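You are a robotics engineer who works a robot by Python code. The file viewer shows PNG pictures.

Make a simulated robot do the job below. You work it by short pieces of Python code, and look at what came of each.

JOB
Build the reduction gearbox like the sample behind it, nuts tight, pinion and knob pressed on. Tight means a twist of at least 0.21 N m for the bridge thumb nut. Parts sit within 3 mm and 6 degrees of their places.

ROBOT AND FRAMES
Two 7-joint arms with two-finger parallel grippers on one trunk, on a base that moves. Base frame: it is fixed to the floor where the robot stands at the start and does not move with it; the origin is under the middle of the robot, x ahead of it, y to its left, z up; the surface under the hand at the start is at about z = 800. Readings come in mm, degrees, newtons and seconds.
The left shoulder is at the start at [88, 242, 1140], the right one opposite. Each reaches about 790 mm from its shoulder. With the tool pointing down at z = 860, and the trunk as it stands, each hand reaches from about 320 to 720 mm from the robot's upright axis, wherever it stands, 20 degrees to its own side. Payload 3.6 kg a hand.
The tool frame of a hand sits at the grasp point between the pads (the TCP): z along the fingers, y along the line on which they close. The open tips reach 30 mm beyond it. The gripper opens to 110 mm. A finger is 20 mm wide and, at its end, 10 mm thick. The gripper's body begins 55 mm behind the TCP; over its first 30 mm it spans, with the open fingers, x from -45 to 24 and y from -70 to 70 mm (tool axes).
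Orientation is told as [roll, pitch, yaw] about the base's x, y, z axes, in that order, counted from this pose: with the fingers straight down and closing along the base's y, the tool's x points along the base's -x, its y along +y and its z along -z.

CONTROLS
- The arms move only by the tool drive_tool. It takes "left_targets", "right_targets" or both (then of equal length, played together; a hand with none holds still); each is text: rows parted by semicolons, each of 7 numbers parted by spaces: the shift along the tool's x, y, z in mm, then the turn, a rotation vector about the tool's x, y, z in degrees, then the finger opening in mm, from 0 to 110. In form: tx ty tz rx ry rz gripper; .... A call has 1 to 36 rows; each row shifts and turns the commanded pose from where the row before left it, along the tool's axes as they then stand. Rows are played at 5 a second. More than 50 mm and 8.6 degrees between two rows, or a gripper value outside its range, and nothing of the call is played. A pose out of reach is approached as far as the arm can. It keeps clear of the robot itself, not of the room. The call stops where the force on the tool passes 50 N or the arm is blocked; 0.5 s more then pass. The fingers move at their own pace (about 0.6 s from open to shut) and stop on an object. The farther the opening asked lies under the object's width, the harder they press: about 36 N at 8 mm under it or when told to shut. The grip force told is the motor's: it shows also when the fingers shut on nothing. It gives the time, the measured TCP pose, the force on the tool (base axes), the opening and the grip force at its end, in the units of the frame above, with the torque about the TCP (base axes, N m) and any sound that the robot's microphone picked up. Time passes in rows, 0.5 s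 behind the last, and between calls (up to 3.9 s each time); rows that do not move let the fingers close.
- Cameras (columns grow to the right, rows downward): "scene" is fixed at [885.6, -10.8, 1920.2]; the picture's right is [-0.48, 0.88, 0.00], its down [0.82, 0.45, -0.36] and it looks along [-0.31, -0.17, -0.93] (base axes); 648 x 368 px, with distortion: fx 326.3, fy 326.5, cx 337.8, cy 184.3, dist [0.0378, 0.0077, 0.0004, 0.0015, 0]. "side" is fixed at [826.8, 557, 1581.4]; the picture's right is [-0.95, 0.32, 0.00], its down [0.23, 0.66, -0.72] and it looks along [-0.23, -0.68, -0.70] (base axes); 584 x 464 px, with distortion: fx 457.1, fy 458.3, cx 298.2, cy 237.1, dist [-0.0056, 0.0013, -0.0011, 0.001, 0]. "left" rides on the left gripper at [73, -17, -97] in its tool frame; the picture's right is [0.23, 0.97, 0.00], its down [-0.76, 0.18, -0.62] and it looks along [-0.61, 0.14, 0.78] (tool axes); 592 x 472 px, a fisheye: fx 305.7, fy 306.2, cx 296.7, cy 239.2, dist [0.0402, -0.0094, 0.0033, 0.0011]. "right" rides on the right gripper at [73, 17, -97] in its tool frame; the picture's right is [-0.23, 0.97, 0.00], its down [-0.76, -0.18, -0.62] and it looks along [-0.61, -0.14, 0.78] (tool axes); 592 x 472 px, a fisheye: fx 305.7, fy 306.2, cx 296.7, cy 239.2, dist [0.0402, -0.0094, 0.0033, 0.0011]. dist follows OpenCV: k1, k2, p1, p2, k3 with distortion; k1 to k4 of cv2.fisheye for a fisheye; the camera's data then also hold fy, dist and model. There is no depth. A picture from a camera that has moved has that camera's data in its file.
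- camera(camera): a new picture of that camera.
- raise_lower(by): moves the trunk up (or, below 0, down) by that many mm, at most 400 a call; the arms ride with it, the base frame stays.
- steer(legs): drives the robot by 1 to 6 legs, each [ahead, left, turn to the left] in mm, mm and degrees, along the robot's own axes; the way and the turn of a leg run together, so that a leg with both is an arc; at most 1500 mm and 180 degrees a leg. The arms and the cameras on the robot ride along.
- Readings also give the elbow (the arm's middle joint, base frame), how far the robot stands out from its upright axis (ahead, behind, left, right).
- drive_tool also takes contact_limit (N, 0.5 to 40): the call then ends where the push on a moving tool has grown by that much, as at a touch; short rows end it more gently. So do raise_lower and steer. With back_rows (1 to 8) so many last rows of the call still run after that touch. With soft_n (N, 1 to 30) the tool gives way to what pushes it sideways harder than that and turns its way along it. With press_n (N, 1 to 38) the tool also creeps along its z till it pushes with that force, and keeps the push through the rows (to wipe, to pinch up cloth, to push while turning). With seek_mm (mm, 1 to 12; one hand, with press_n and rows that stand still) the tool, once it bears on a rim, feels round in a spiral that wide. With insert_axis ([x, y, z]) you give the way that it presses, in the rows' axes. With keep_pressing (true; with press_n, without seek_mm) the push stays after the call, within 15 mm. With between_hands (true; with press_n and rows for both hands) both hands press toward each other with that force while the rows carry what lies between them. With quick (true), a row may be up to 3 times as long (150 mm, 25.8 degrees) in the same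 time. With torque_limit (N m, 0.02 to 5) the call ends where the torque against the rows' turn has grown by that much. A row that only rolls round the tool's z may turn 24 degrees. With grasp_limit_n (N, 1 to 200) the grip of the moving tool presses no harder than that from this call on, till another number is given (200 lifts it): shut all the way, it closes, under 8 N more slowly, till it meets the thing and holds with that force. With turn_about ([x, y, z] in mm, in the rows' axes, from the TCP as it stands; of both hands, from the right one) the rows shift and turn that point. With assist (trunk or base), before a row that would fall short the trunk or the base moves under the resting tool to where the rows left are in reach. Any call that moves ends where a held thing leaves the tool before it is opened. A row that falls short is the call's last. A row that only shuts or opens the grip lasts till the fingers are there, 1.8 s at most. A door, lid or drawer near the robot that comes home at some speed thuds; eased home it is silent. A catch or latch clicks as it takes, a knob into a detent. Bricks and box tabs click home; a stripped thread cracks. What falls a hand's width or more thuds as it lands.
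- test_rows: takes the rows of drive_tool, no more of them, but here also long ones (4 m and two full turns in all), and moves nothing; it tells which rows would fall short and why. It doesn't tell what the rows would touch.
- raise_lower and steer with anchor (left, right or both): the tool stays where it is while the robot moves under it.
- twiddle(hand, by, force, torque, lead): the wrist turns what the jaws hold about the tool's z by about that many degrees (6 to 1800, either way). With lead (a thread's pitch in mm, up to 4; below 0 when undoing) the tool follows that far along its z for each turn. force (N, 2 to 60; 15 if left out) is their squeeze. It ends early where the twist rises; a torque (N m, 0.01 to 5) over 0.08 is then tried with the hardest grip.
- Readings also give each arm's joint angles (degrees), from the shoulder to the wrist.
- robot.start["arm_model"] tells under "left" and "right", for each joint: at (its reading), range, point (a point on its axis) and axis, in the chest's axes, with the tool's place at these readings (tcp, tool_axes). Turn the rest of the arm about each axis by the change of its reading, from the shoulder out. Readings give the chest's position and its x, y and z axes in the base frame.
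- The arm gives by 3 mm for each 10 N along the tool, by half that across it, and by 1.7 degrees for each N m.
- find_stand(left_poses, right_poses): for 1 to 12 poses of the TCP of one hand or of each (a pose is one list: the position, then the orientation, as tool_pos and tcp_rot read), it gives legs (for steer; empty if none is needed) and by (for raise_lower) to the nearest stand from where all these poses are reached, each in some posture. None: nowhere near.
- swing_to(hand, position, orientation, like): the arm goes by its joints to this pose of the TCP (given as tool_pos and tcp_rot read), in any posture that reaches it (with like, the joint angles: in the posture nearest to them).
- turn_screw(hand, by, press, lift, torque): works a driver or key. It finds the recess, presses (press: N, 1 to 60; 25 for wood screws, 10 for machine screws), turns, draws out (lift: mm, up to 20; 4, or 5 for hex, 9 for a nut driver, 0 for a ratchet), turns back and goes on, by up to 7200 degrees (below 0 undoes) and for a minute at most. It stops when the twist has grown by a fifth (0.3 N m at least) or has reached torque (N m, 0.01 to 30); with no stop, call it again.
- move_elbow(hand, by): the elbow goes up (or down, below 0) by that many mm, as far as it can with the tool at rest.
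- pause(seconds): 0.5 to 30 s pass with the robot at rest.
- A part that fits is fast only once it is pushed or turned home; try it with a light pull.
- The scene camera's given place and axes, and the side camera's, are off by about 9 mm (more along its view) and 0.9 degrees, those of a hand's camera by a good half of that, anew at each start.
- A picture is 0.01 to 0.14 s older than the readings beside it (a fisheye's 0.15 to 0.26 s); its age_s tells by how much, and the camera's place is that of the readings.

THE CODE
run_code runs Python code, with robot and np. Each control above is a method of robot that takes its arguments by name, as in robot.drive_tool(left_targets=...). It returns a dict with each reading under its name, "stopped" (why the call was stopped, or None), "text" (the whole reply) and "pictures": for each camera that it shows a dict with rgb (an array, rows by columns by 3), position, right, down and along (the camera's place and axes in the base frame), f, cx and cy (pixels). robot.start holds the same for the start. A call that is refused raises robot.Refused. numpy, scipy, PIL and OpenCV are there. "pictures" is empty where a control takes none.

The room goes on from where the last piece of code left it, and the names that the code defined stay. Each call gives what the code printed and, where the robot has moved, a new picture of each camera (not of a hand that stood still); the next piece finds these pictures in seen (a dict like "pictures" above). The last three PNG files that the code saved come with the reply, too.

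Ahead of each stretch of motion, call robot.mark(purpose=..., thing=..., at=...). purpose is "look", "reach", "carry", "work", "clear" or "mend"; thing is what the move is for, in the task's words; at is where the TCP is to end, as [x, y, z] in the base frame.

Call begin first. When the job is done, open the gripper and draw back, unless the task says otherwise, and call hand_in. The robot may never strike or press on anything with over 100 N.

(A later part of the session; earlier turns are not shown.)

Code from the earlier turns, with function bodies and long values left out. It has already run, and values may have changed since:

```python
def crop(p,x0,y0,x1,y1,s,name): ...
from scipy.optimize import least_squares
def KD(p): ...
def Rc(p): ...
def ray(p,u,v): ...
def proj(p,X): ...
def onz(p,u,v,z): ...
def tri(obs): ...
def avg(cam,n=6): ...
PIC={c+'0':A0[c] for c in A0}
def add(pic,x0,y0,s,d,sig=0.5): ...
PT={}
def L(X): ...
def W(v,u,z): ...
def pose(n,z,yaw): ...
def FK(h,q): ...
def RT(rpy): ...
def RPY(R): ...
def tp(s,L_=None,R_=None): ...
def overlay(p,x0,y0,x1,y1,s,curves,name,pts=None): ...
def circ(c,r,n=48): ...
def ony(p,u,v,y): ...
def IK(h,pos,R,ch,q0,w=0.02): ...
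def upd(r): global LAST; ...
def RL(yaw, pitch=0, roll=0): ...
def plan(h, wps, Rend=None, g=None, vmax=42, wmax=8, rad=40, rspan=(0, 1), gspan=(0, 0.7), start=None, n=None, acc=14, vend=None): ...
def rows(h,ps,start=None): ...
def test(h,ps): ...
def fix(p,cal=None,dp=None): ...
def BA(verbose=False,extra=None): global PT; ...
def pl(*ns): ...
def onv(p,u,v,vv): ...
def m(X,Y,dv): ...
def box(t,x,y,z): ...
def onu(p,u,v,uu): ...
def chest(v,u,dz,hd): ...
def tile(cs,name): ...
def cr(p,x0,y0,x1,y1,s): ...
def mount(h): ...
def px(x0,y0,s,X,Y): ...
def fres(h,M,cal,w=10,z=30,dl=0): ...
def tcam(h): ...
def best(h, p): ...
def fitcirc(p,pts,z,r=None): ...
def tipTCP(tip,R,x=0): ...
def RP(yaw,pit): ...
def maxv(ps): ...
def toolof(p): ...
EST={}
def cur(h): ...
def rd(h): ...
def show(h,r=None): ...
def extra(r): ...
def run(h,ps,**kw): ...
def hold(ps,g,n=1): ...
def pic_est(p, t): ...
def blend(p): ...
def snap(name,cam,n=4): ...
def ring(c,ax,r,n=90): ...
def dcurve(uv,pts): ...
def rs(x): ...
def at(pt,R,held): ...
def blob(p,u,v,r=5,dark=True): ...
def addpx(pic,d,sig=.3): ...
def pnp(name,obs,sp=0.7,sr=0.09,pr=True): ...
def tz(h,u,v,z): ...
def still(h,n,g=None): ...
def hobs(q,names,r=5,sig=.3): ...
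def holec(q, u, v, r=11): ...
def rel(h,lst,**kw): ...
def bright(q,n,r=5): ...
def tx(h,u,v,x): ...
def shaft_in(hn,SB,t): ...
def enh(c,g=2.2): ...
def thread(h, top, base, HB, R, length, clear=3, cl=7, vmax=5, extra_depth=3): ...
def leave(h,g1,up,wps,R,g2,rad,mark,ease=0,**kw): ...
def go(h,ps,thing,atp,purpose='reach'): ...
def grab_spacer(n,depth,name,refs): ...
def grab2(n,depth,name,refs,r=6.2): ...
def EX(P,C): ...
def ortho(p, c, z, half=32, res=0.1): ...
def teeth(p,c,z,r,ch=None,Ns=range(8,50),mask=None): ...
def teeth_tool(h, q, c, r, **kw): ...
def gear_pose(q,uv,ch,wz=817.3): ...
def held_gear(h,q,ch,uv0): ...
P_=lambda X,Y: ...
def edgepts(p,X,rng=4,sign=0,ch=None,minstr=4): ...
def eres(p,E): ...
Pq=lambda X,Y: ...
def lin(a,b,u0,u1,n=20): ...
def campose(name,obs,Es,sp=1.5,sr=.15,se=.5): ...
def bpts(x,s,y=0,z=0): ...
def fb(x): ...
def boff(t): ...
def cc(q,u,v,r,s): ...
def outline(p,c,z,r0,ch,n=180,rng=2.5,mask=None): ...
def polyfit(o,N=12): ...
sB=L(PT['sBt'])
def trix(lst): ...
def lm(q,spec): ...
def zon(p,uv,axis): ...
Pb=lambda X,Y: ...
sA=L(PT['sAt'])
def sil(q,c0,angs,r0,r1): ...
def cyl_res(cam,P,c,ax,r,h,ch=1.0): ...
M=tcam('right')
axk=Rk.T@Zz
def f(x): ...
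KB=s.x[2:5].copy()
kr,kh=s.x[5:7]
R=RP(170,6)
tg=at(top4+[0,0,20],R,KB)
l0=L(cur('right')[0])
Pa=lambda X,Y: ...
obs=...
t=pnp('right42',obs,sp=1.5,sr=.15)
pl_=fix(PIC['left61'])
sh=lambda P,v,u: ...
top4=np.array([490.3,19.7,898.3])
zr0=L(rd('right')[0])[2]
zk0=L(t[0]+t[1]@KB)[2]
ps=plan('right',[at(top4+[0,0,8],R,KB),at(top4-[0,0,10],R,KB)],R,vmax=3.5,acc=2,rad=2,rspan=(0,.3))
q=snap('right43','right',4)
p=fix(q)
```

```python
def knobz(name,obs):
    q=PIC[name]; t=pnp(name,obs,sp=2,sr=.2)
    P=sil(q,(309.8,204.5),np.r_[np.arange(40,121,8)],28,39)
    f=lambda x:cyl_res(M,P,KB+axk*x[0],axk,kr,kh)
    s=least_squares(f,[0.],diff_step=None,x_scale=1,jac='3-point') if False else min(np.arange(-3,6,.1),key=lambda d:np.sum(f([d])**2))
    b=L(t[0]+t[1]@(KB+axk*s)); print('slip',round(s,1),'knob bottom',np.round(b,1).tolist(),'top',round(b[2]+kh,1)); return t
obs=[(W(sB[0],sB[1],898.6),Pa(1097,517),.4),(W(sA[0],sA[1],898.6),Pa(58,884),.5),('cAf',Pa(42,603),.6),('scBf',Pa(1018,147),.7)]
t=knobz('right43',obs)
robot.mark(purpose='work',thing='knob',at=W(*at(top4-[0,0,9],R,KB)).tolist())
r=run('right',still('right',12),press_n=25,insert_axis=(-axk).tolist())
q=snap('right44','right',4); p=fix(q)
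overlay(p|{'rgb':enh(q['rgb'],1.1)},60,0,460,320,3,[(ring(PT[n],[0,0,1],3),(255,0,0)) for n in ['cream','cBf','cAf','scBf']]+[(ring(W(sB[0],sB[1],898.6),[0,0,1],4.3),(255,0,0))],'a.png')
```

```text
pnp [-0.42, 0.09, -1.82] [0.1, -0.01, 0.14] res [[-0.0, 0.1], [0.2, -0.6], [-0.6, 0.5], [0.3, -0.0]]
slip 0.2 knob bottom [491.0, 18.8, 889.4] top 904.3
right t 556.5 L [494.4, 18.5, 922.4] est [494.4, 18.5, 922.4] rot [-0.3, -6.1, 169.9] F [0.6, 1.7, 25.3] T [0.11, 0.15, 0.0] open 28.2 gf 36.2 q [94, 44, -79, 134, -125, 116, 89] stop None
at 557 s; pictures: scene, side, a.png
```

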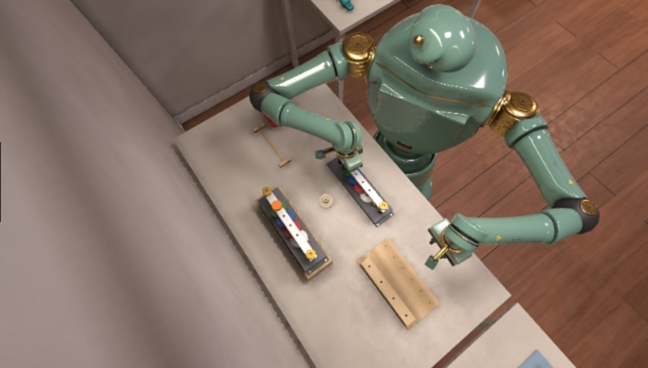

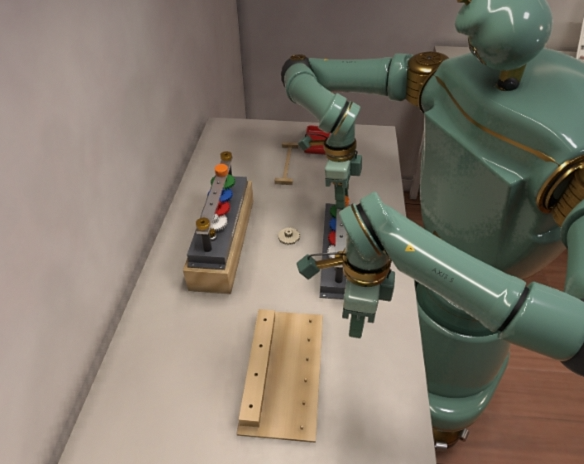

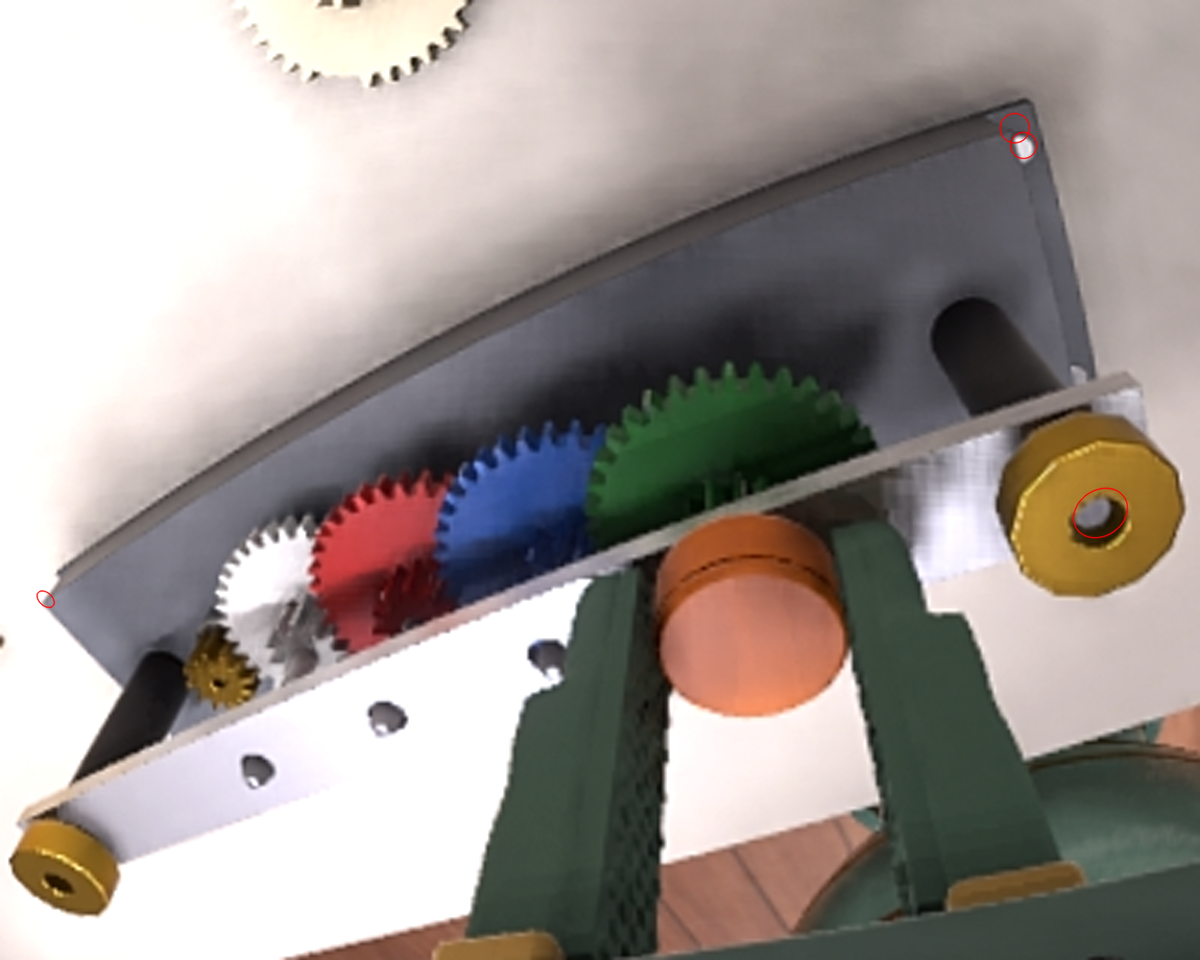

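```python
robot.mark(purpose='clear',thing='knob',at=W(494,19,975).tolist())
d=axk*3; r=rel('right',[[*d,0,0,0,0]]*3)
```

```text
right t 557.3 L [494.8, 17.8, 923.7] est [494.8, 17.8, 923.7] rot [-0.3, -6.3, 169.8] F [-1.1, 3.2, -0.7] T [0.24, 0.11, 0.02] open 28.2 gf 35.5 q [94, 44, -78, 134, -124, 116, 89] stop None
at 557 s; pictures: scene, side
```

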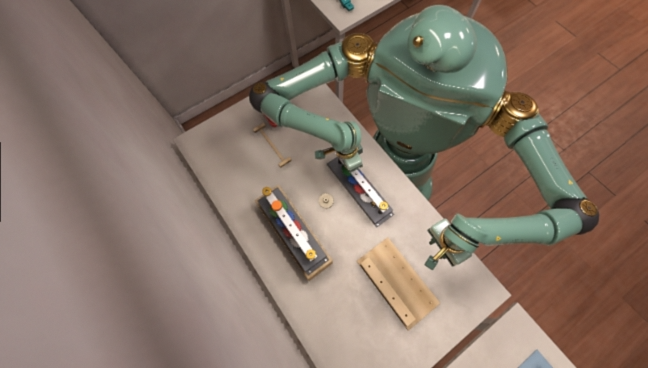

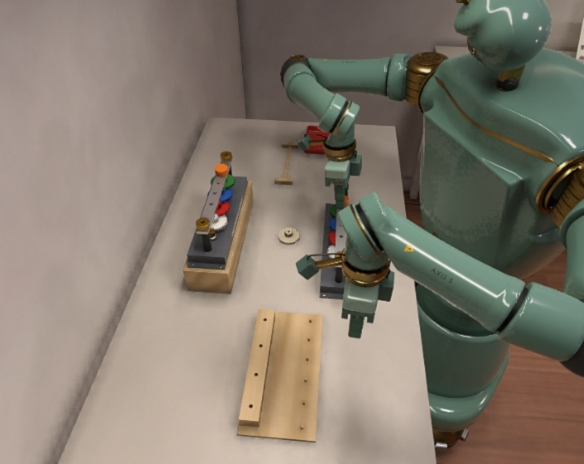

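```python
ps=leave('right',40,55,[(590,-110,990)],R,60,[25],['knob'])
robot.mark(purpose='clear',thing='knob',at=W(590,-110,990).tolist())
test('right',ps); run('right',ps)
q=snap('right45','right',4); p=fix(q)
overlay(p|{'rgb':enh(q['rgb'],1.1)},0,100,340,360,3.5,[],'a.png')
s_=snap('side10','side',4); crop(s_,170,130,400,310,5,'b.png')
s2=snap('scene10','scene',4); crop(s2,240,130,420,290,6,'c.png')
```

```text
9 rows: every row is in reach
right t 559.9 L [591.6, -109.4, 991.7] est [590.0, -110.0, 990.0] rot [0.4, -5.7, 170.1] F [-0.1, 0.3, -0.1] T [-0.02, 0.0, -0.02] open 60.5 gf 0.1 q [107, 72, -78, 128, -118, 127, 51] stop None
at 560 s; pictures: scene, right, side, a.png, b.png, c.png
```

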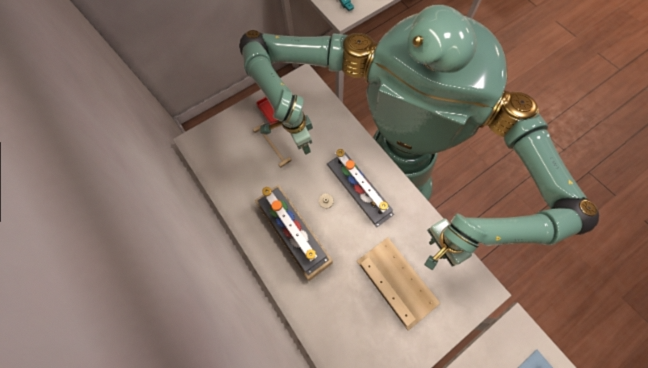

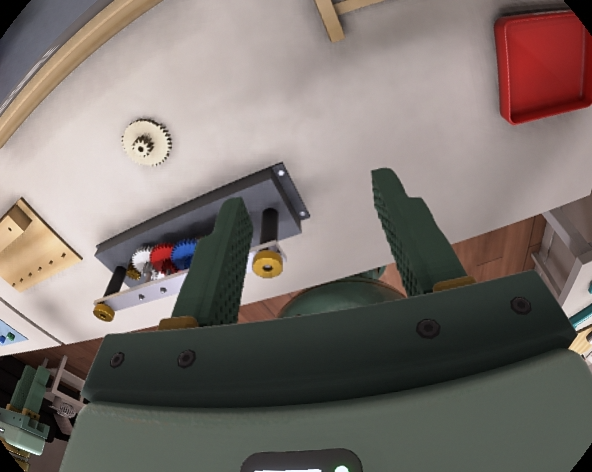

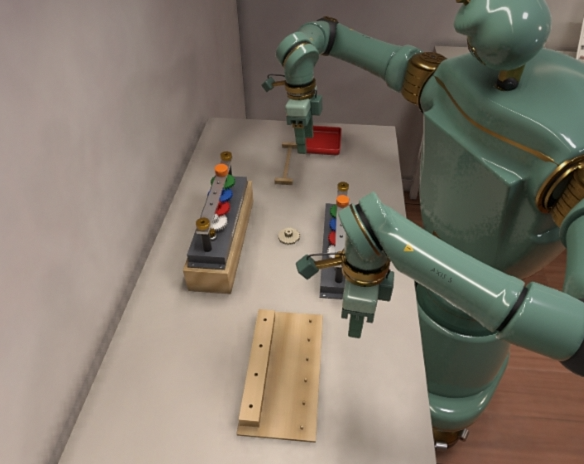

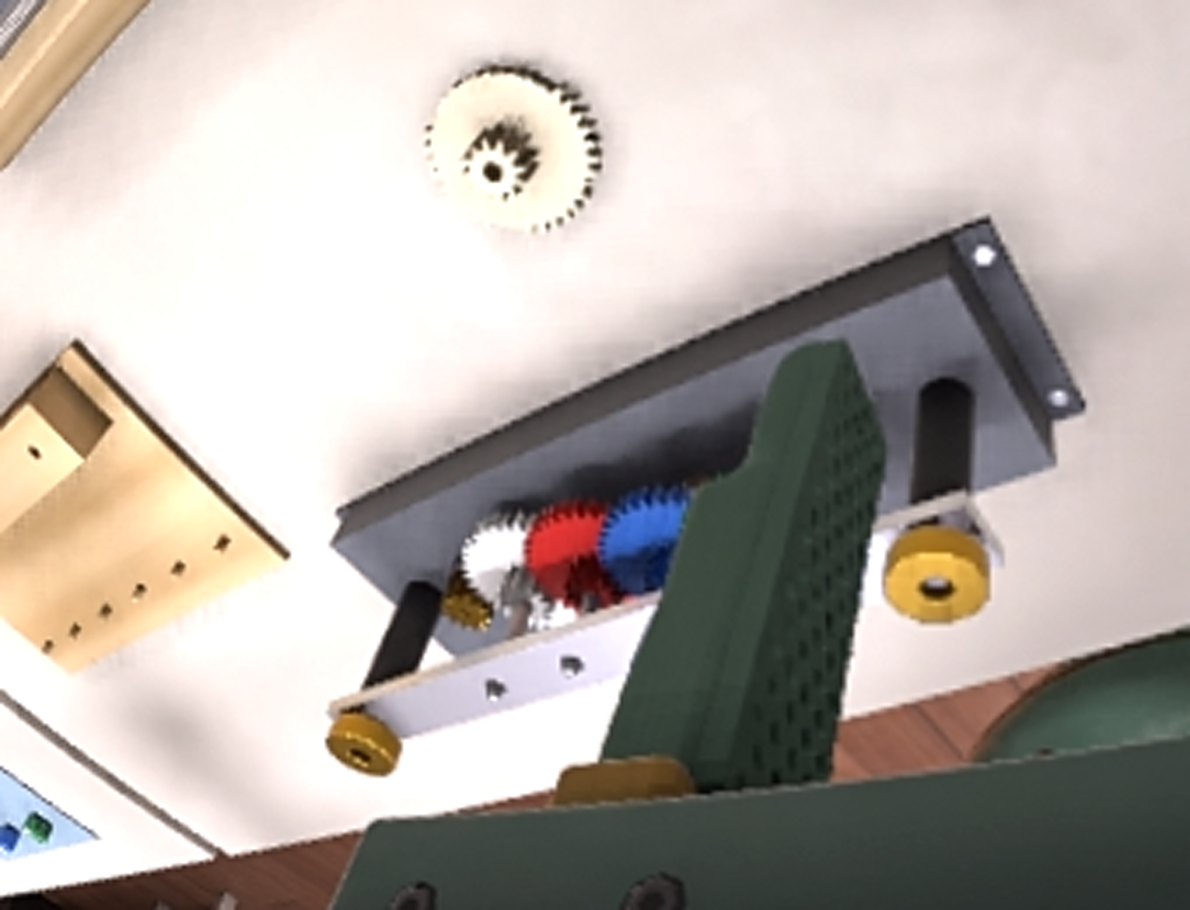

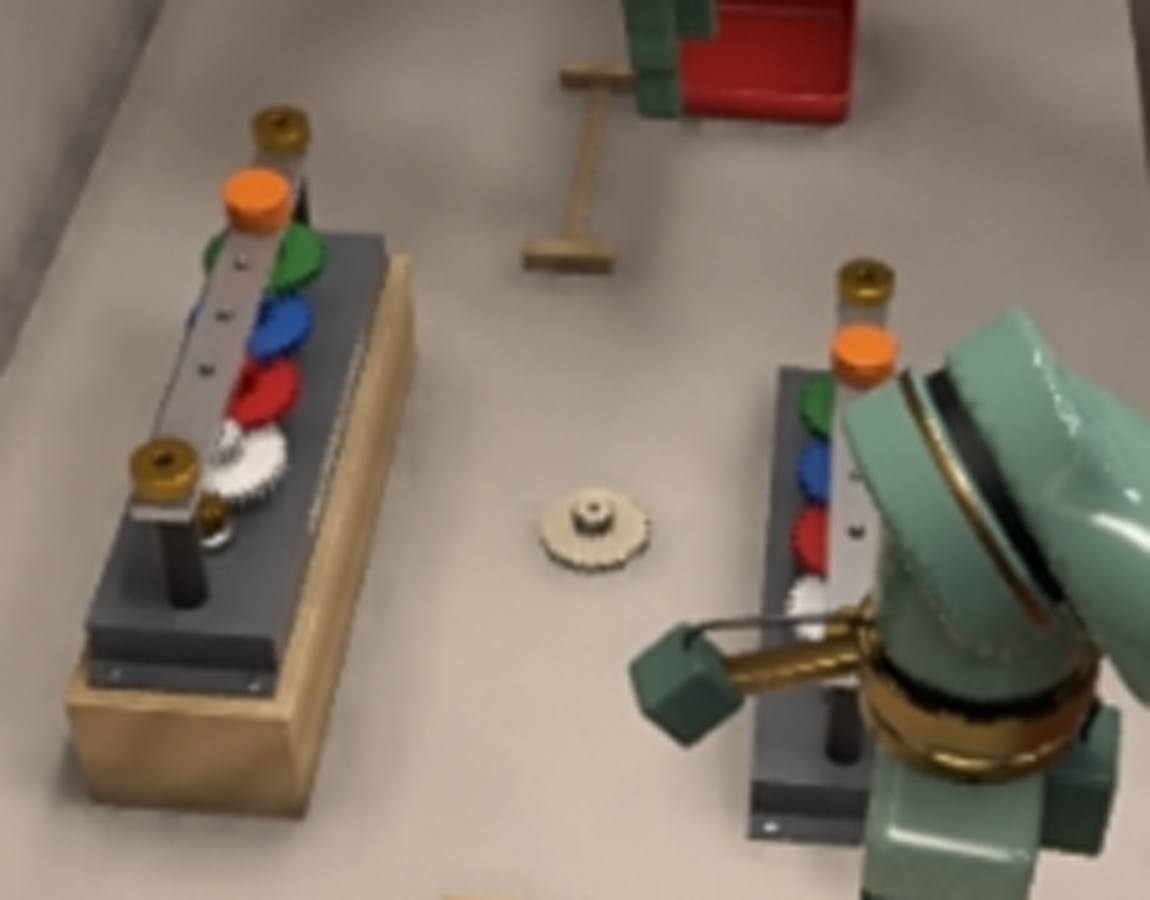

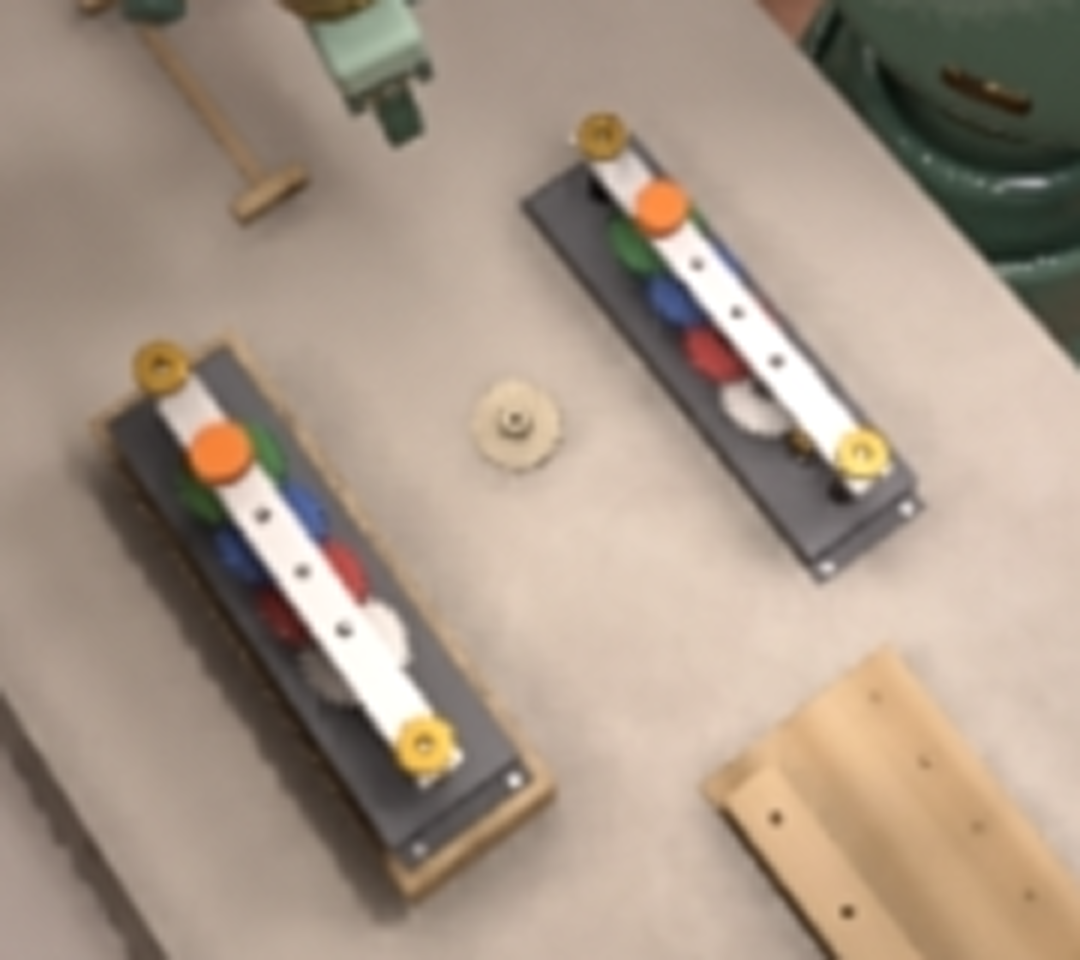

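```python
s_=snap('side10','side',8); ps_=fix(s_)
rg=lambda v,u,z,r_,c=(0,255,255):(ring(W(v,u,z),[0,0,1],r_),c)
overlay(ps_,325,175,361,215,22,[rg(sB[0],sB[1],898.6,13.7),rg(490.1,19.7,904,14.3),rg(490.1,19.7,889.3,14.5)],'a.png')
sk=L(PT['Sknob']); print(sk,[(n,np.round(L(PT[n]),1).tolist()) for n in PT if n[0]=='S'])
p3=fix(PIC['right43'])
overlay(p3|{'rgb':enh(PIC['right43']['rgb'],1.1)},110,100,370,260,4.5,[rg(490.3,127.6,839.3,28),rg(490.1,91.8,848.3,28),rg(490,55.7,857.3,28),rg(490,19.6,866.3,28)],'b.png')
pl_=fix(PIC['left61'])
overlay(pl_,310,100,580,240,4.5,[rg(490.3,127.6,839.3,28),rg(490.1,91.8,848.3,28),rg(490,55.7,857.3,28),rg(490,19.6,866.3,28),(ring(PT['pin'],[0,0,1],10),(0,255,0))],'c.png'); print(L(PT['pin']))
```

```text
[769.6  19.6 973. ] [('S1', [770.3, 127.7, 962.6]), ('S2', [770.4, 92.2, 962.2]), ('S3', [770.5, 56.5, 962.2]), ('Sknob', [769.6, 19.6, 973.0]), ('Snut_A', [770.6, 198.2, 971.6]), ('Snut_B', [769.9, -36.9, 970.0]), ('Spin', [768.1, 163.1, 916.0]), ('Sc_f', [801.0, 225.9, 874.7]), ('Sc_n', [741.2, 225.7, 874.6]), ('Sp_n', [732.1, 218.5, 894.4])]
[490.9 162.8 837.4]
at 560 s; pictures: a.png, b.png, c.png
```

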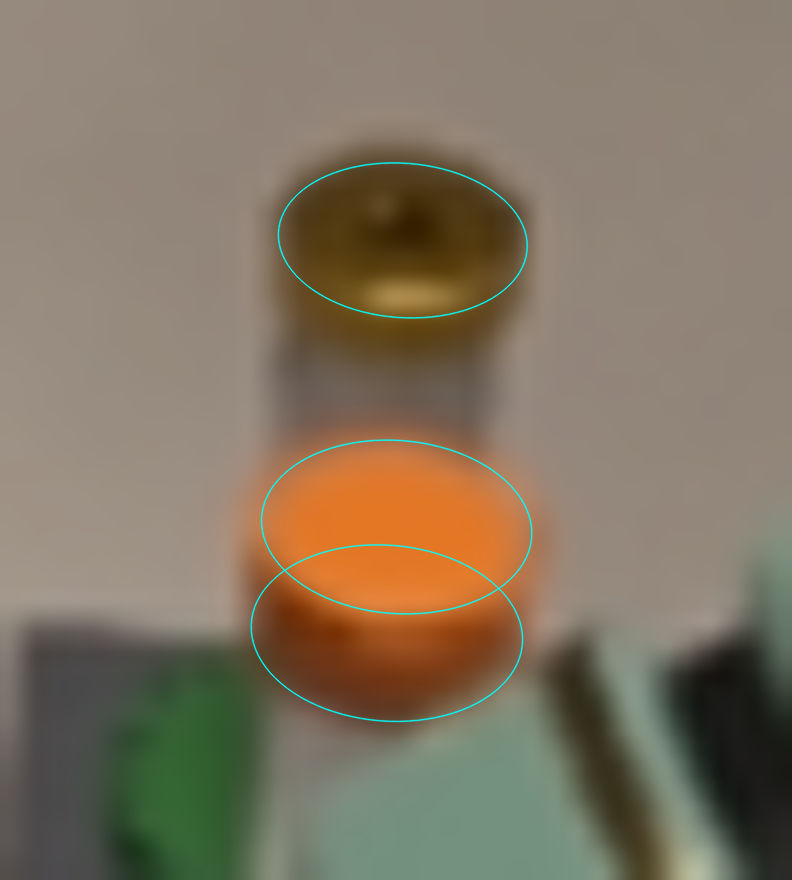

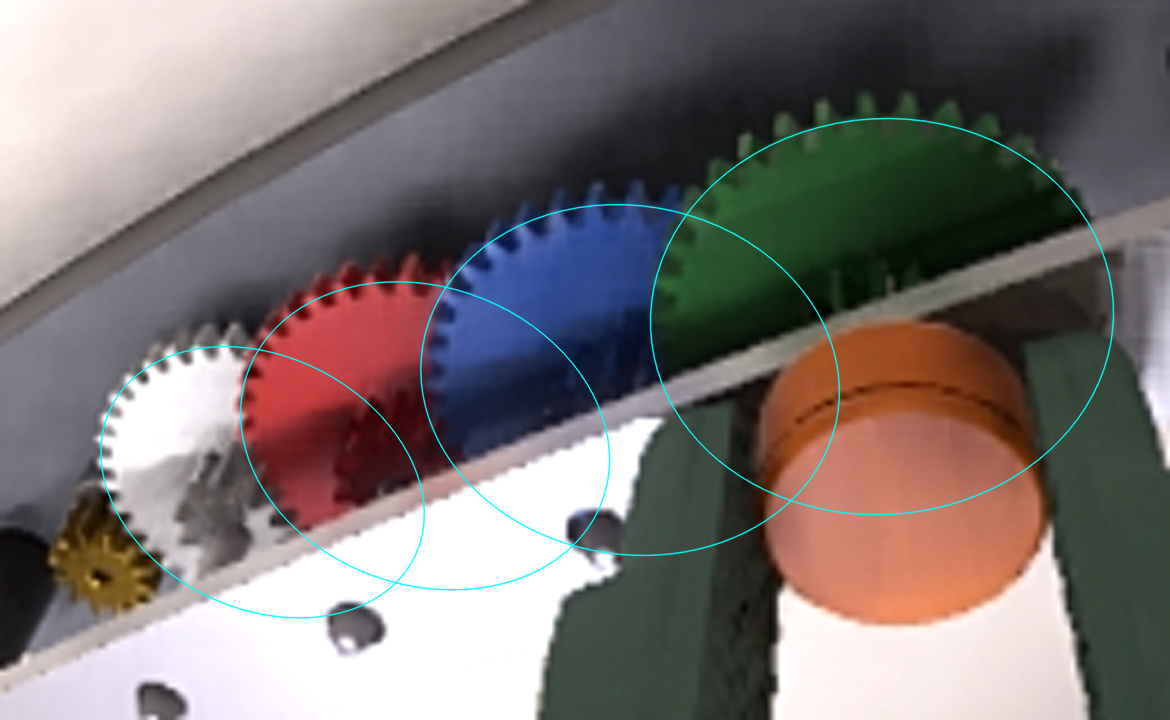

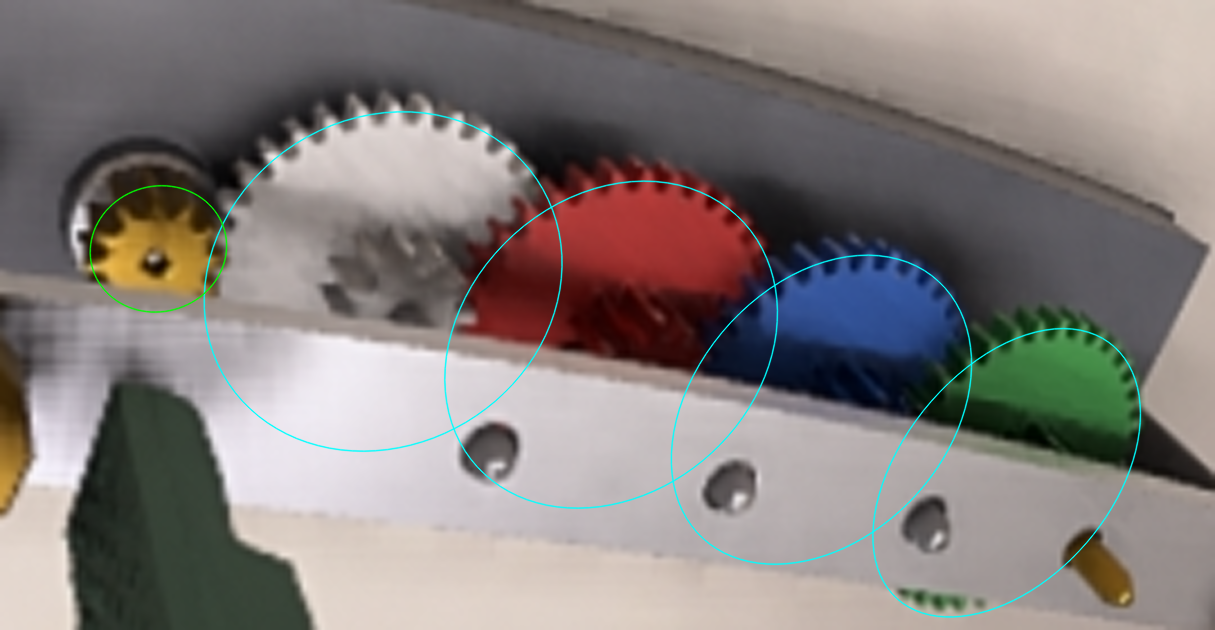

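```python
A=fix(PIC['left58']); 
def pins(c,z0): return [rg(c[0],c[1],z0+z,r_,col) for z,r_,col in[(0,14,(0,255,255)),(7,10,(0,255,0)),(19,10,(255,0,0))]]+[rg(c[0],c[1]-36,z0+z,28,(255,255,0)) for z in(10,16)]
overlay(A|{'rgb':enh(A['rgb'],1.1)},495,270,592,380,9,pins((770.4,163.6),894.8),'a.png')
B=fix(PIC['right33'])
overlay(B|{'rgb':enh(B['rgb'],1.1)},50,160,130,240,11,pins((490.4,163.6),823.3),'b.png')
overlay(pl_,315,115,405,185,11,pins((490.4,163.6),823.3),'c.png')
```

```text
at 560 s; pictures: a.png, b.png, c.png
```

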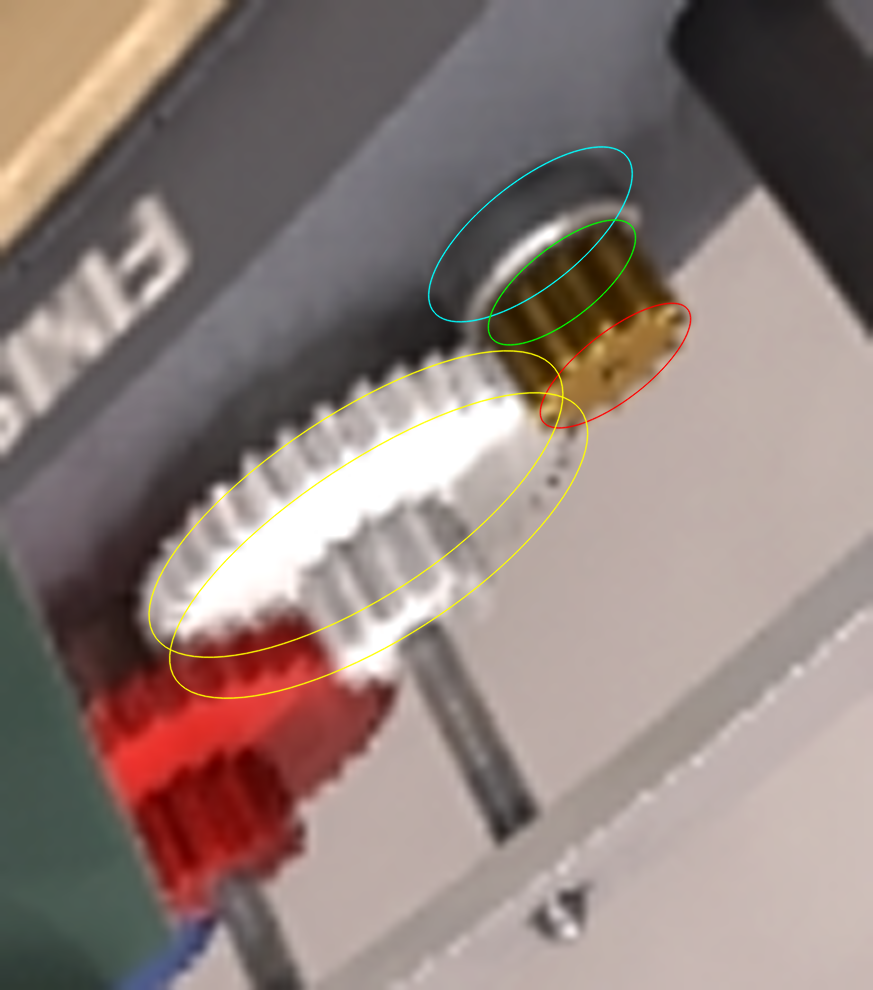

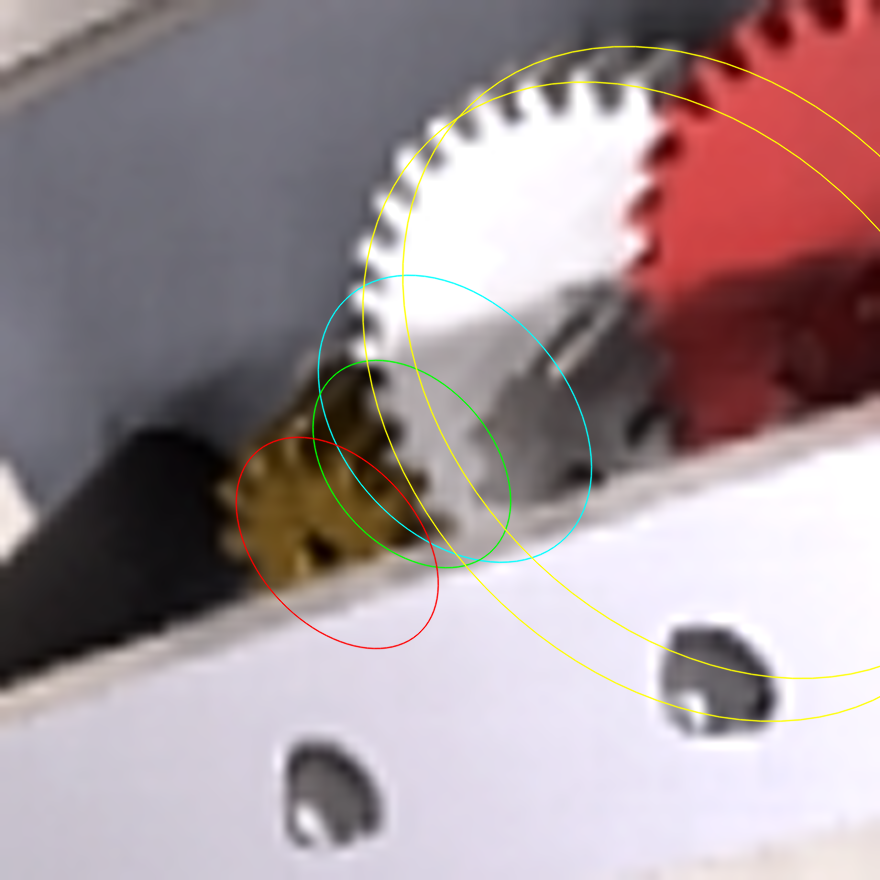

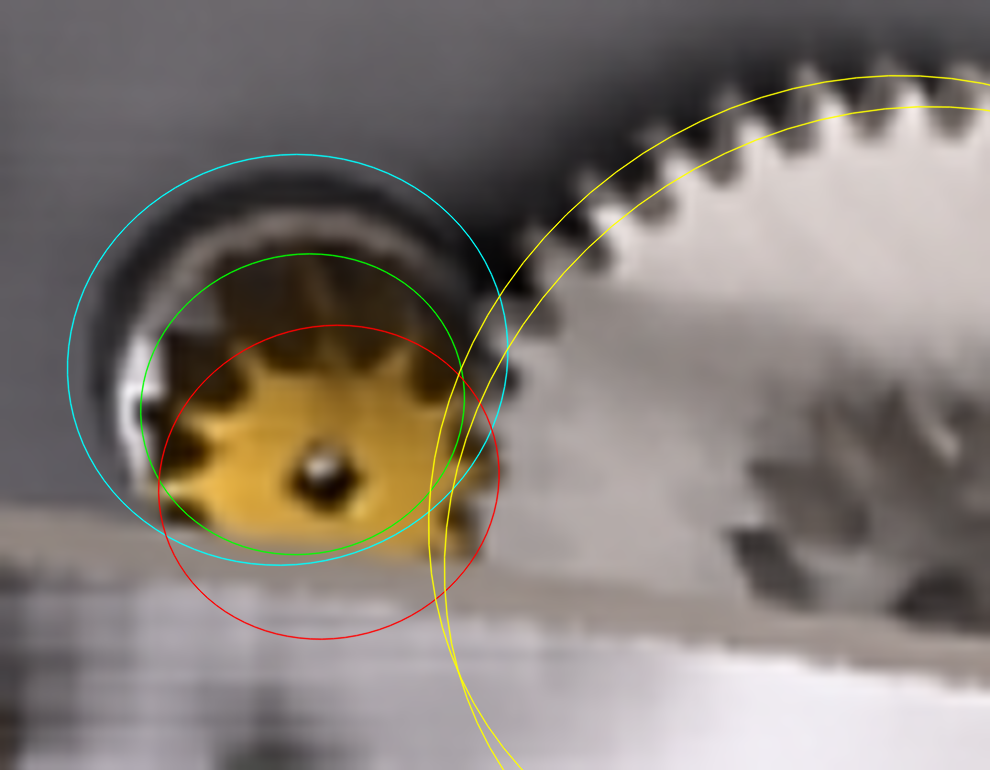

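Request:
hand_in()

```text
Handed in.
```

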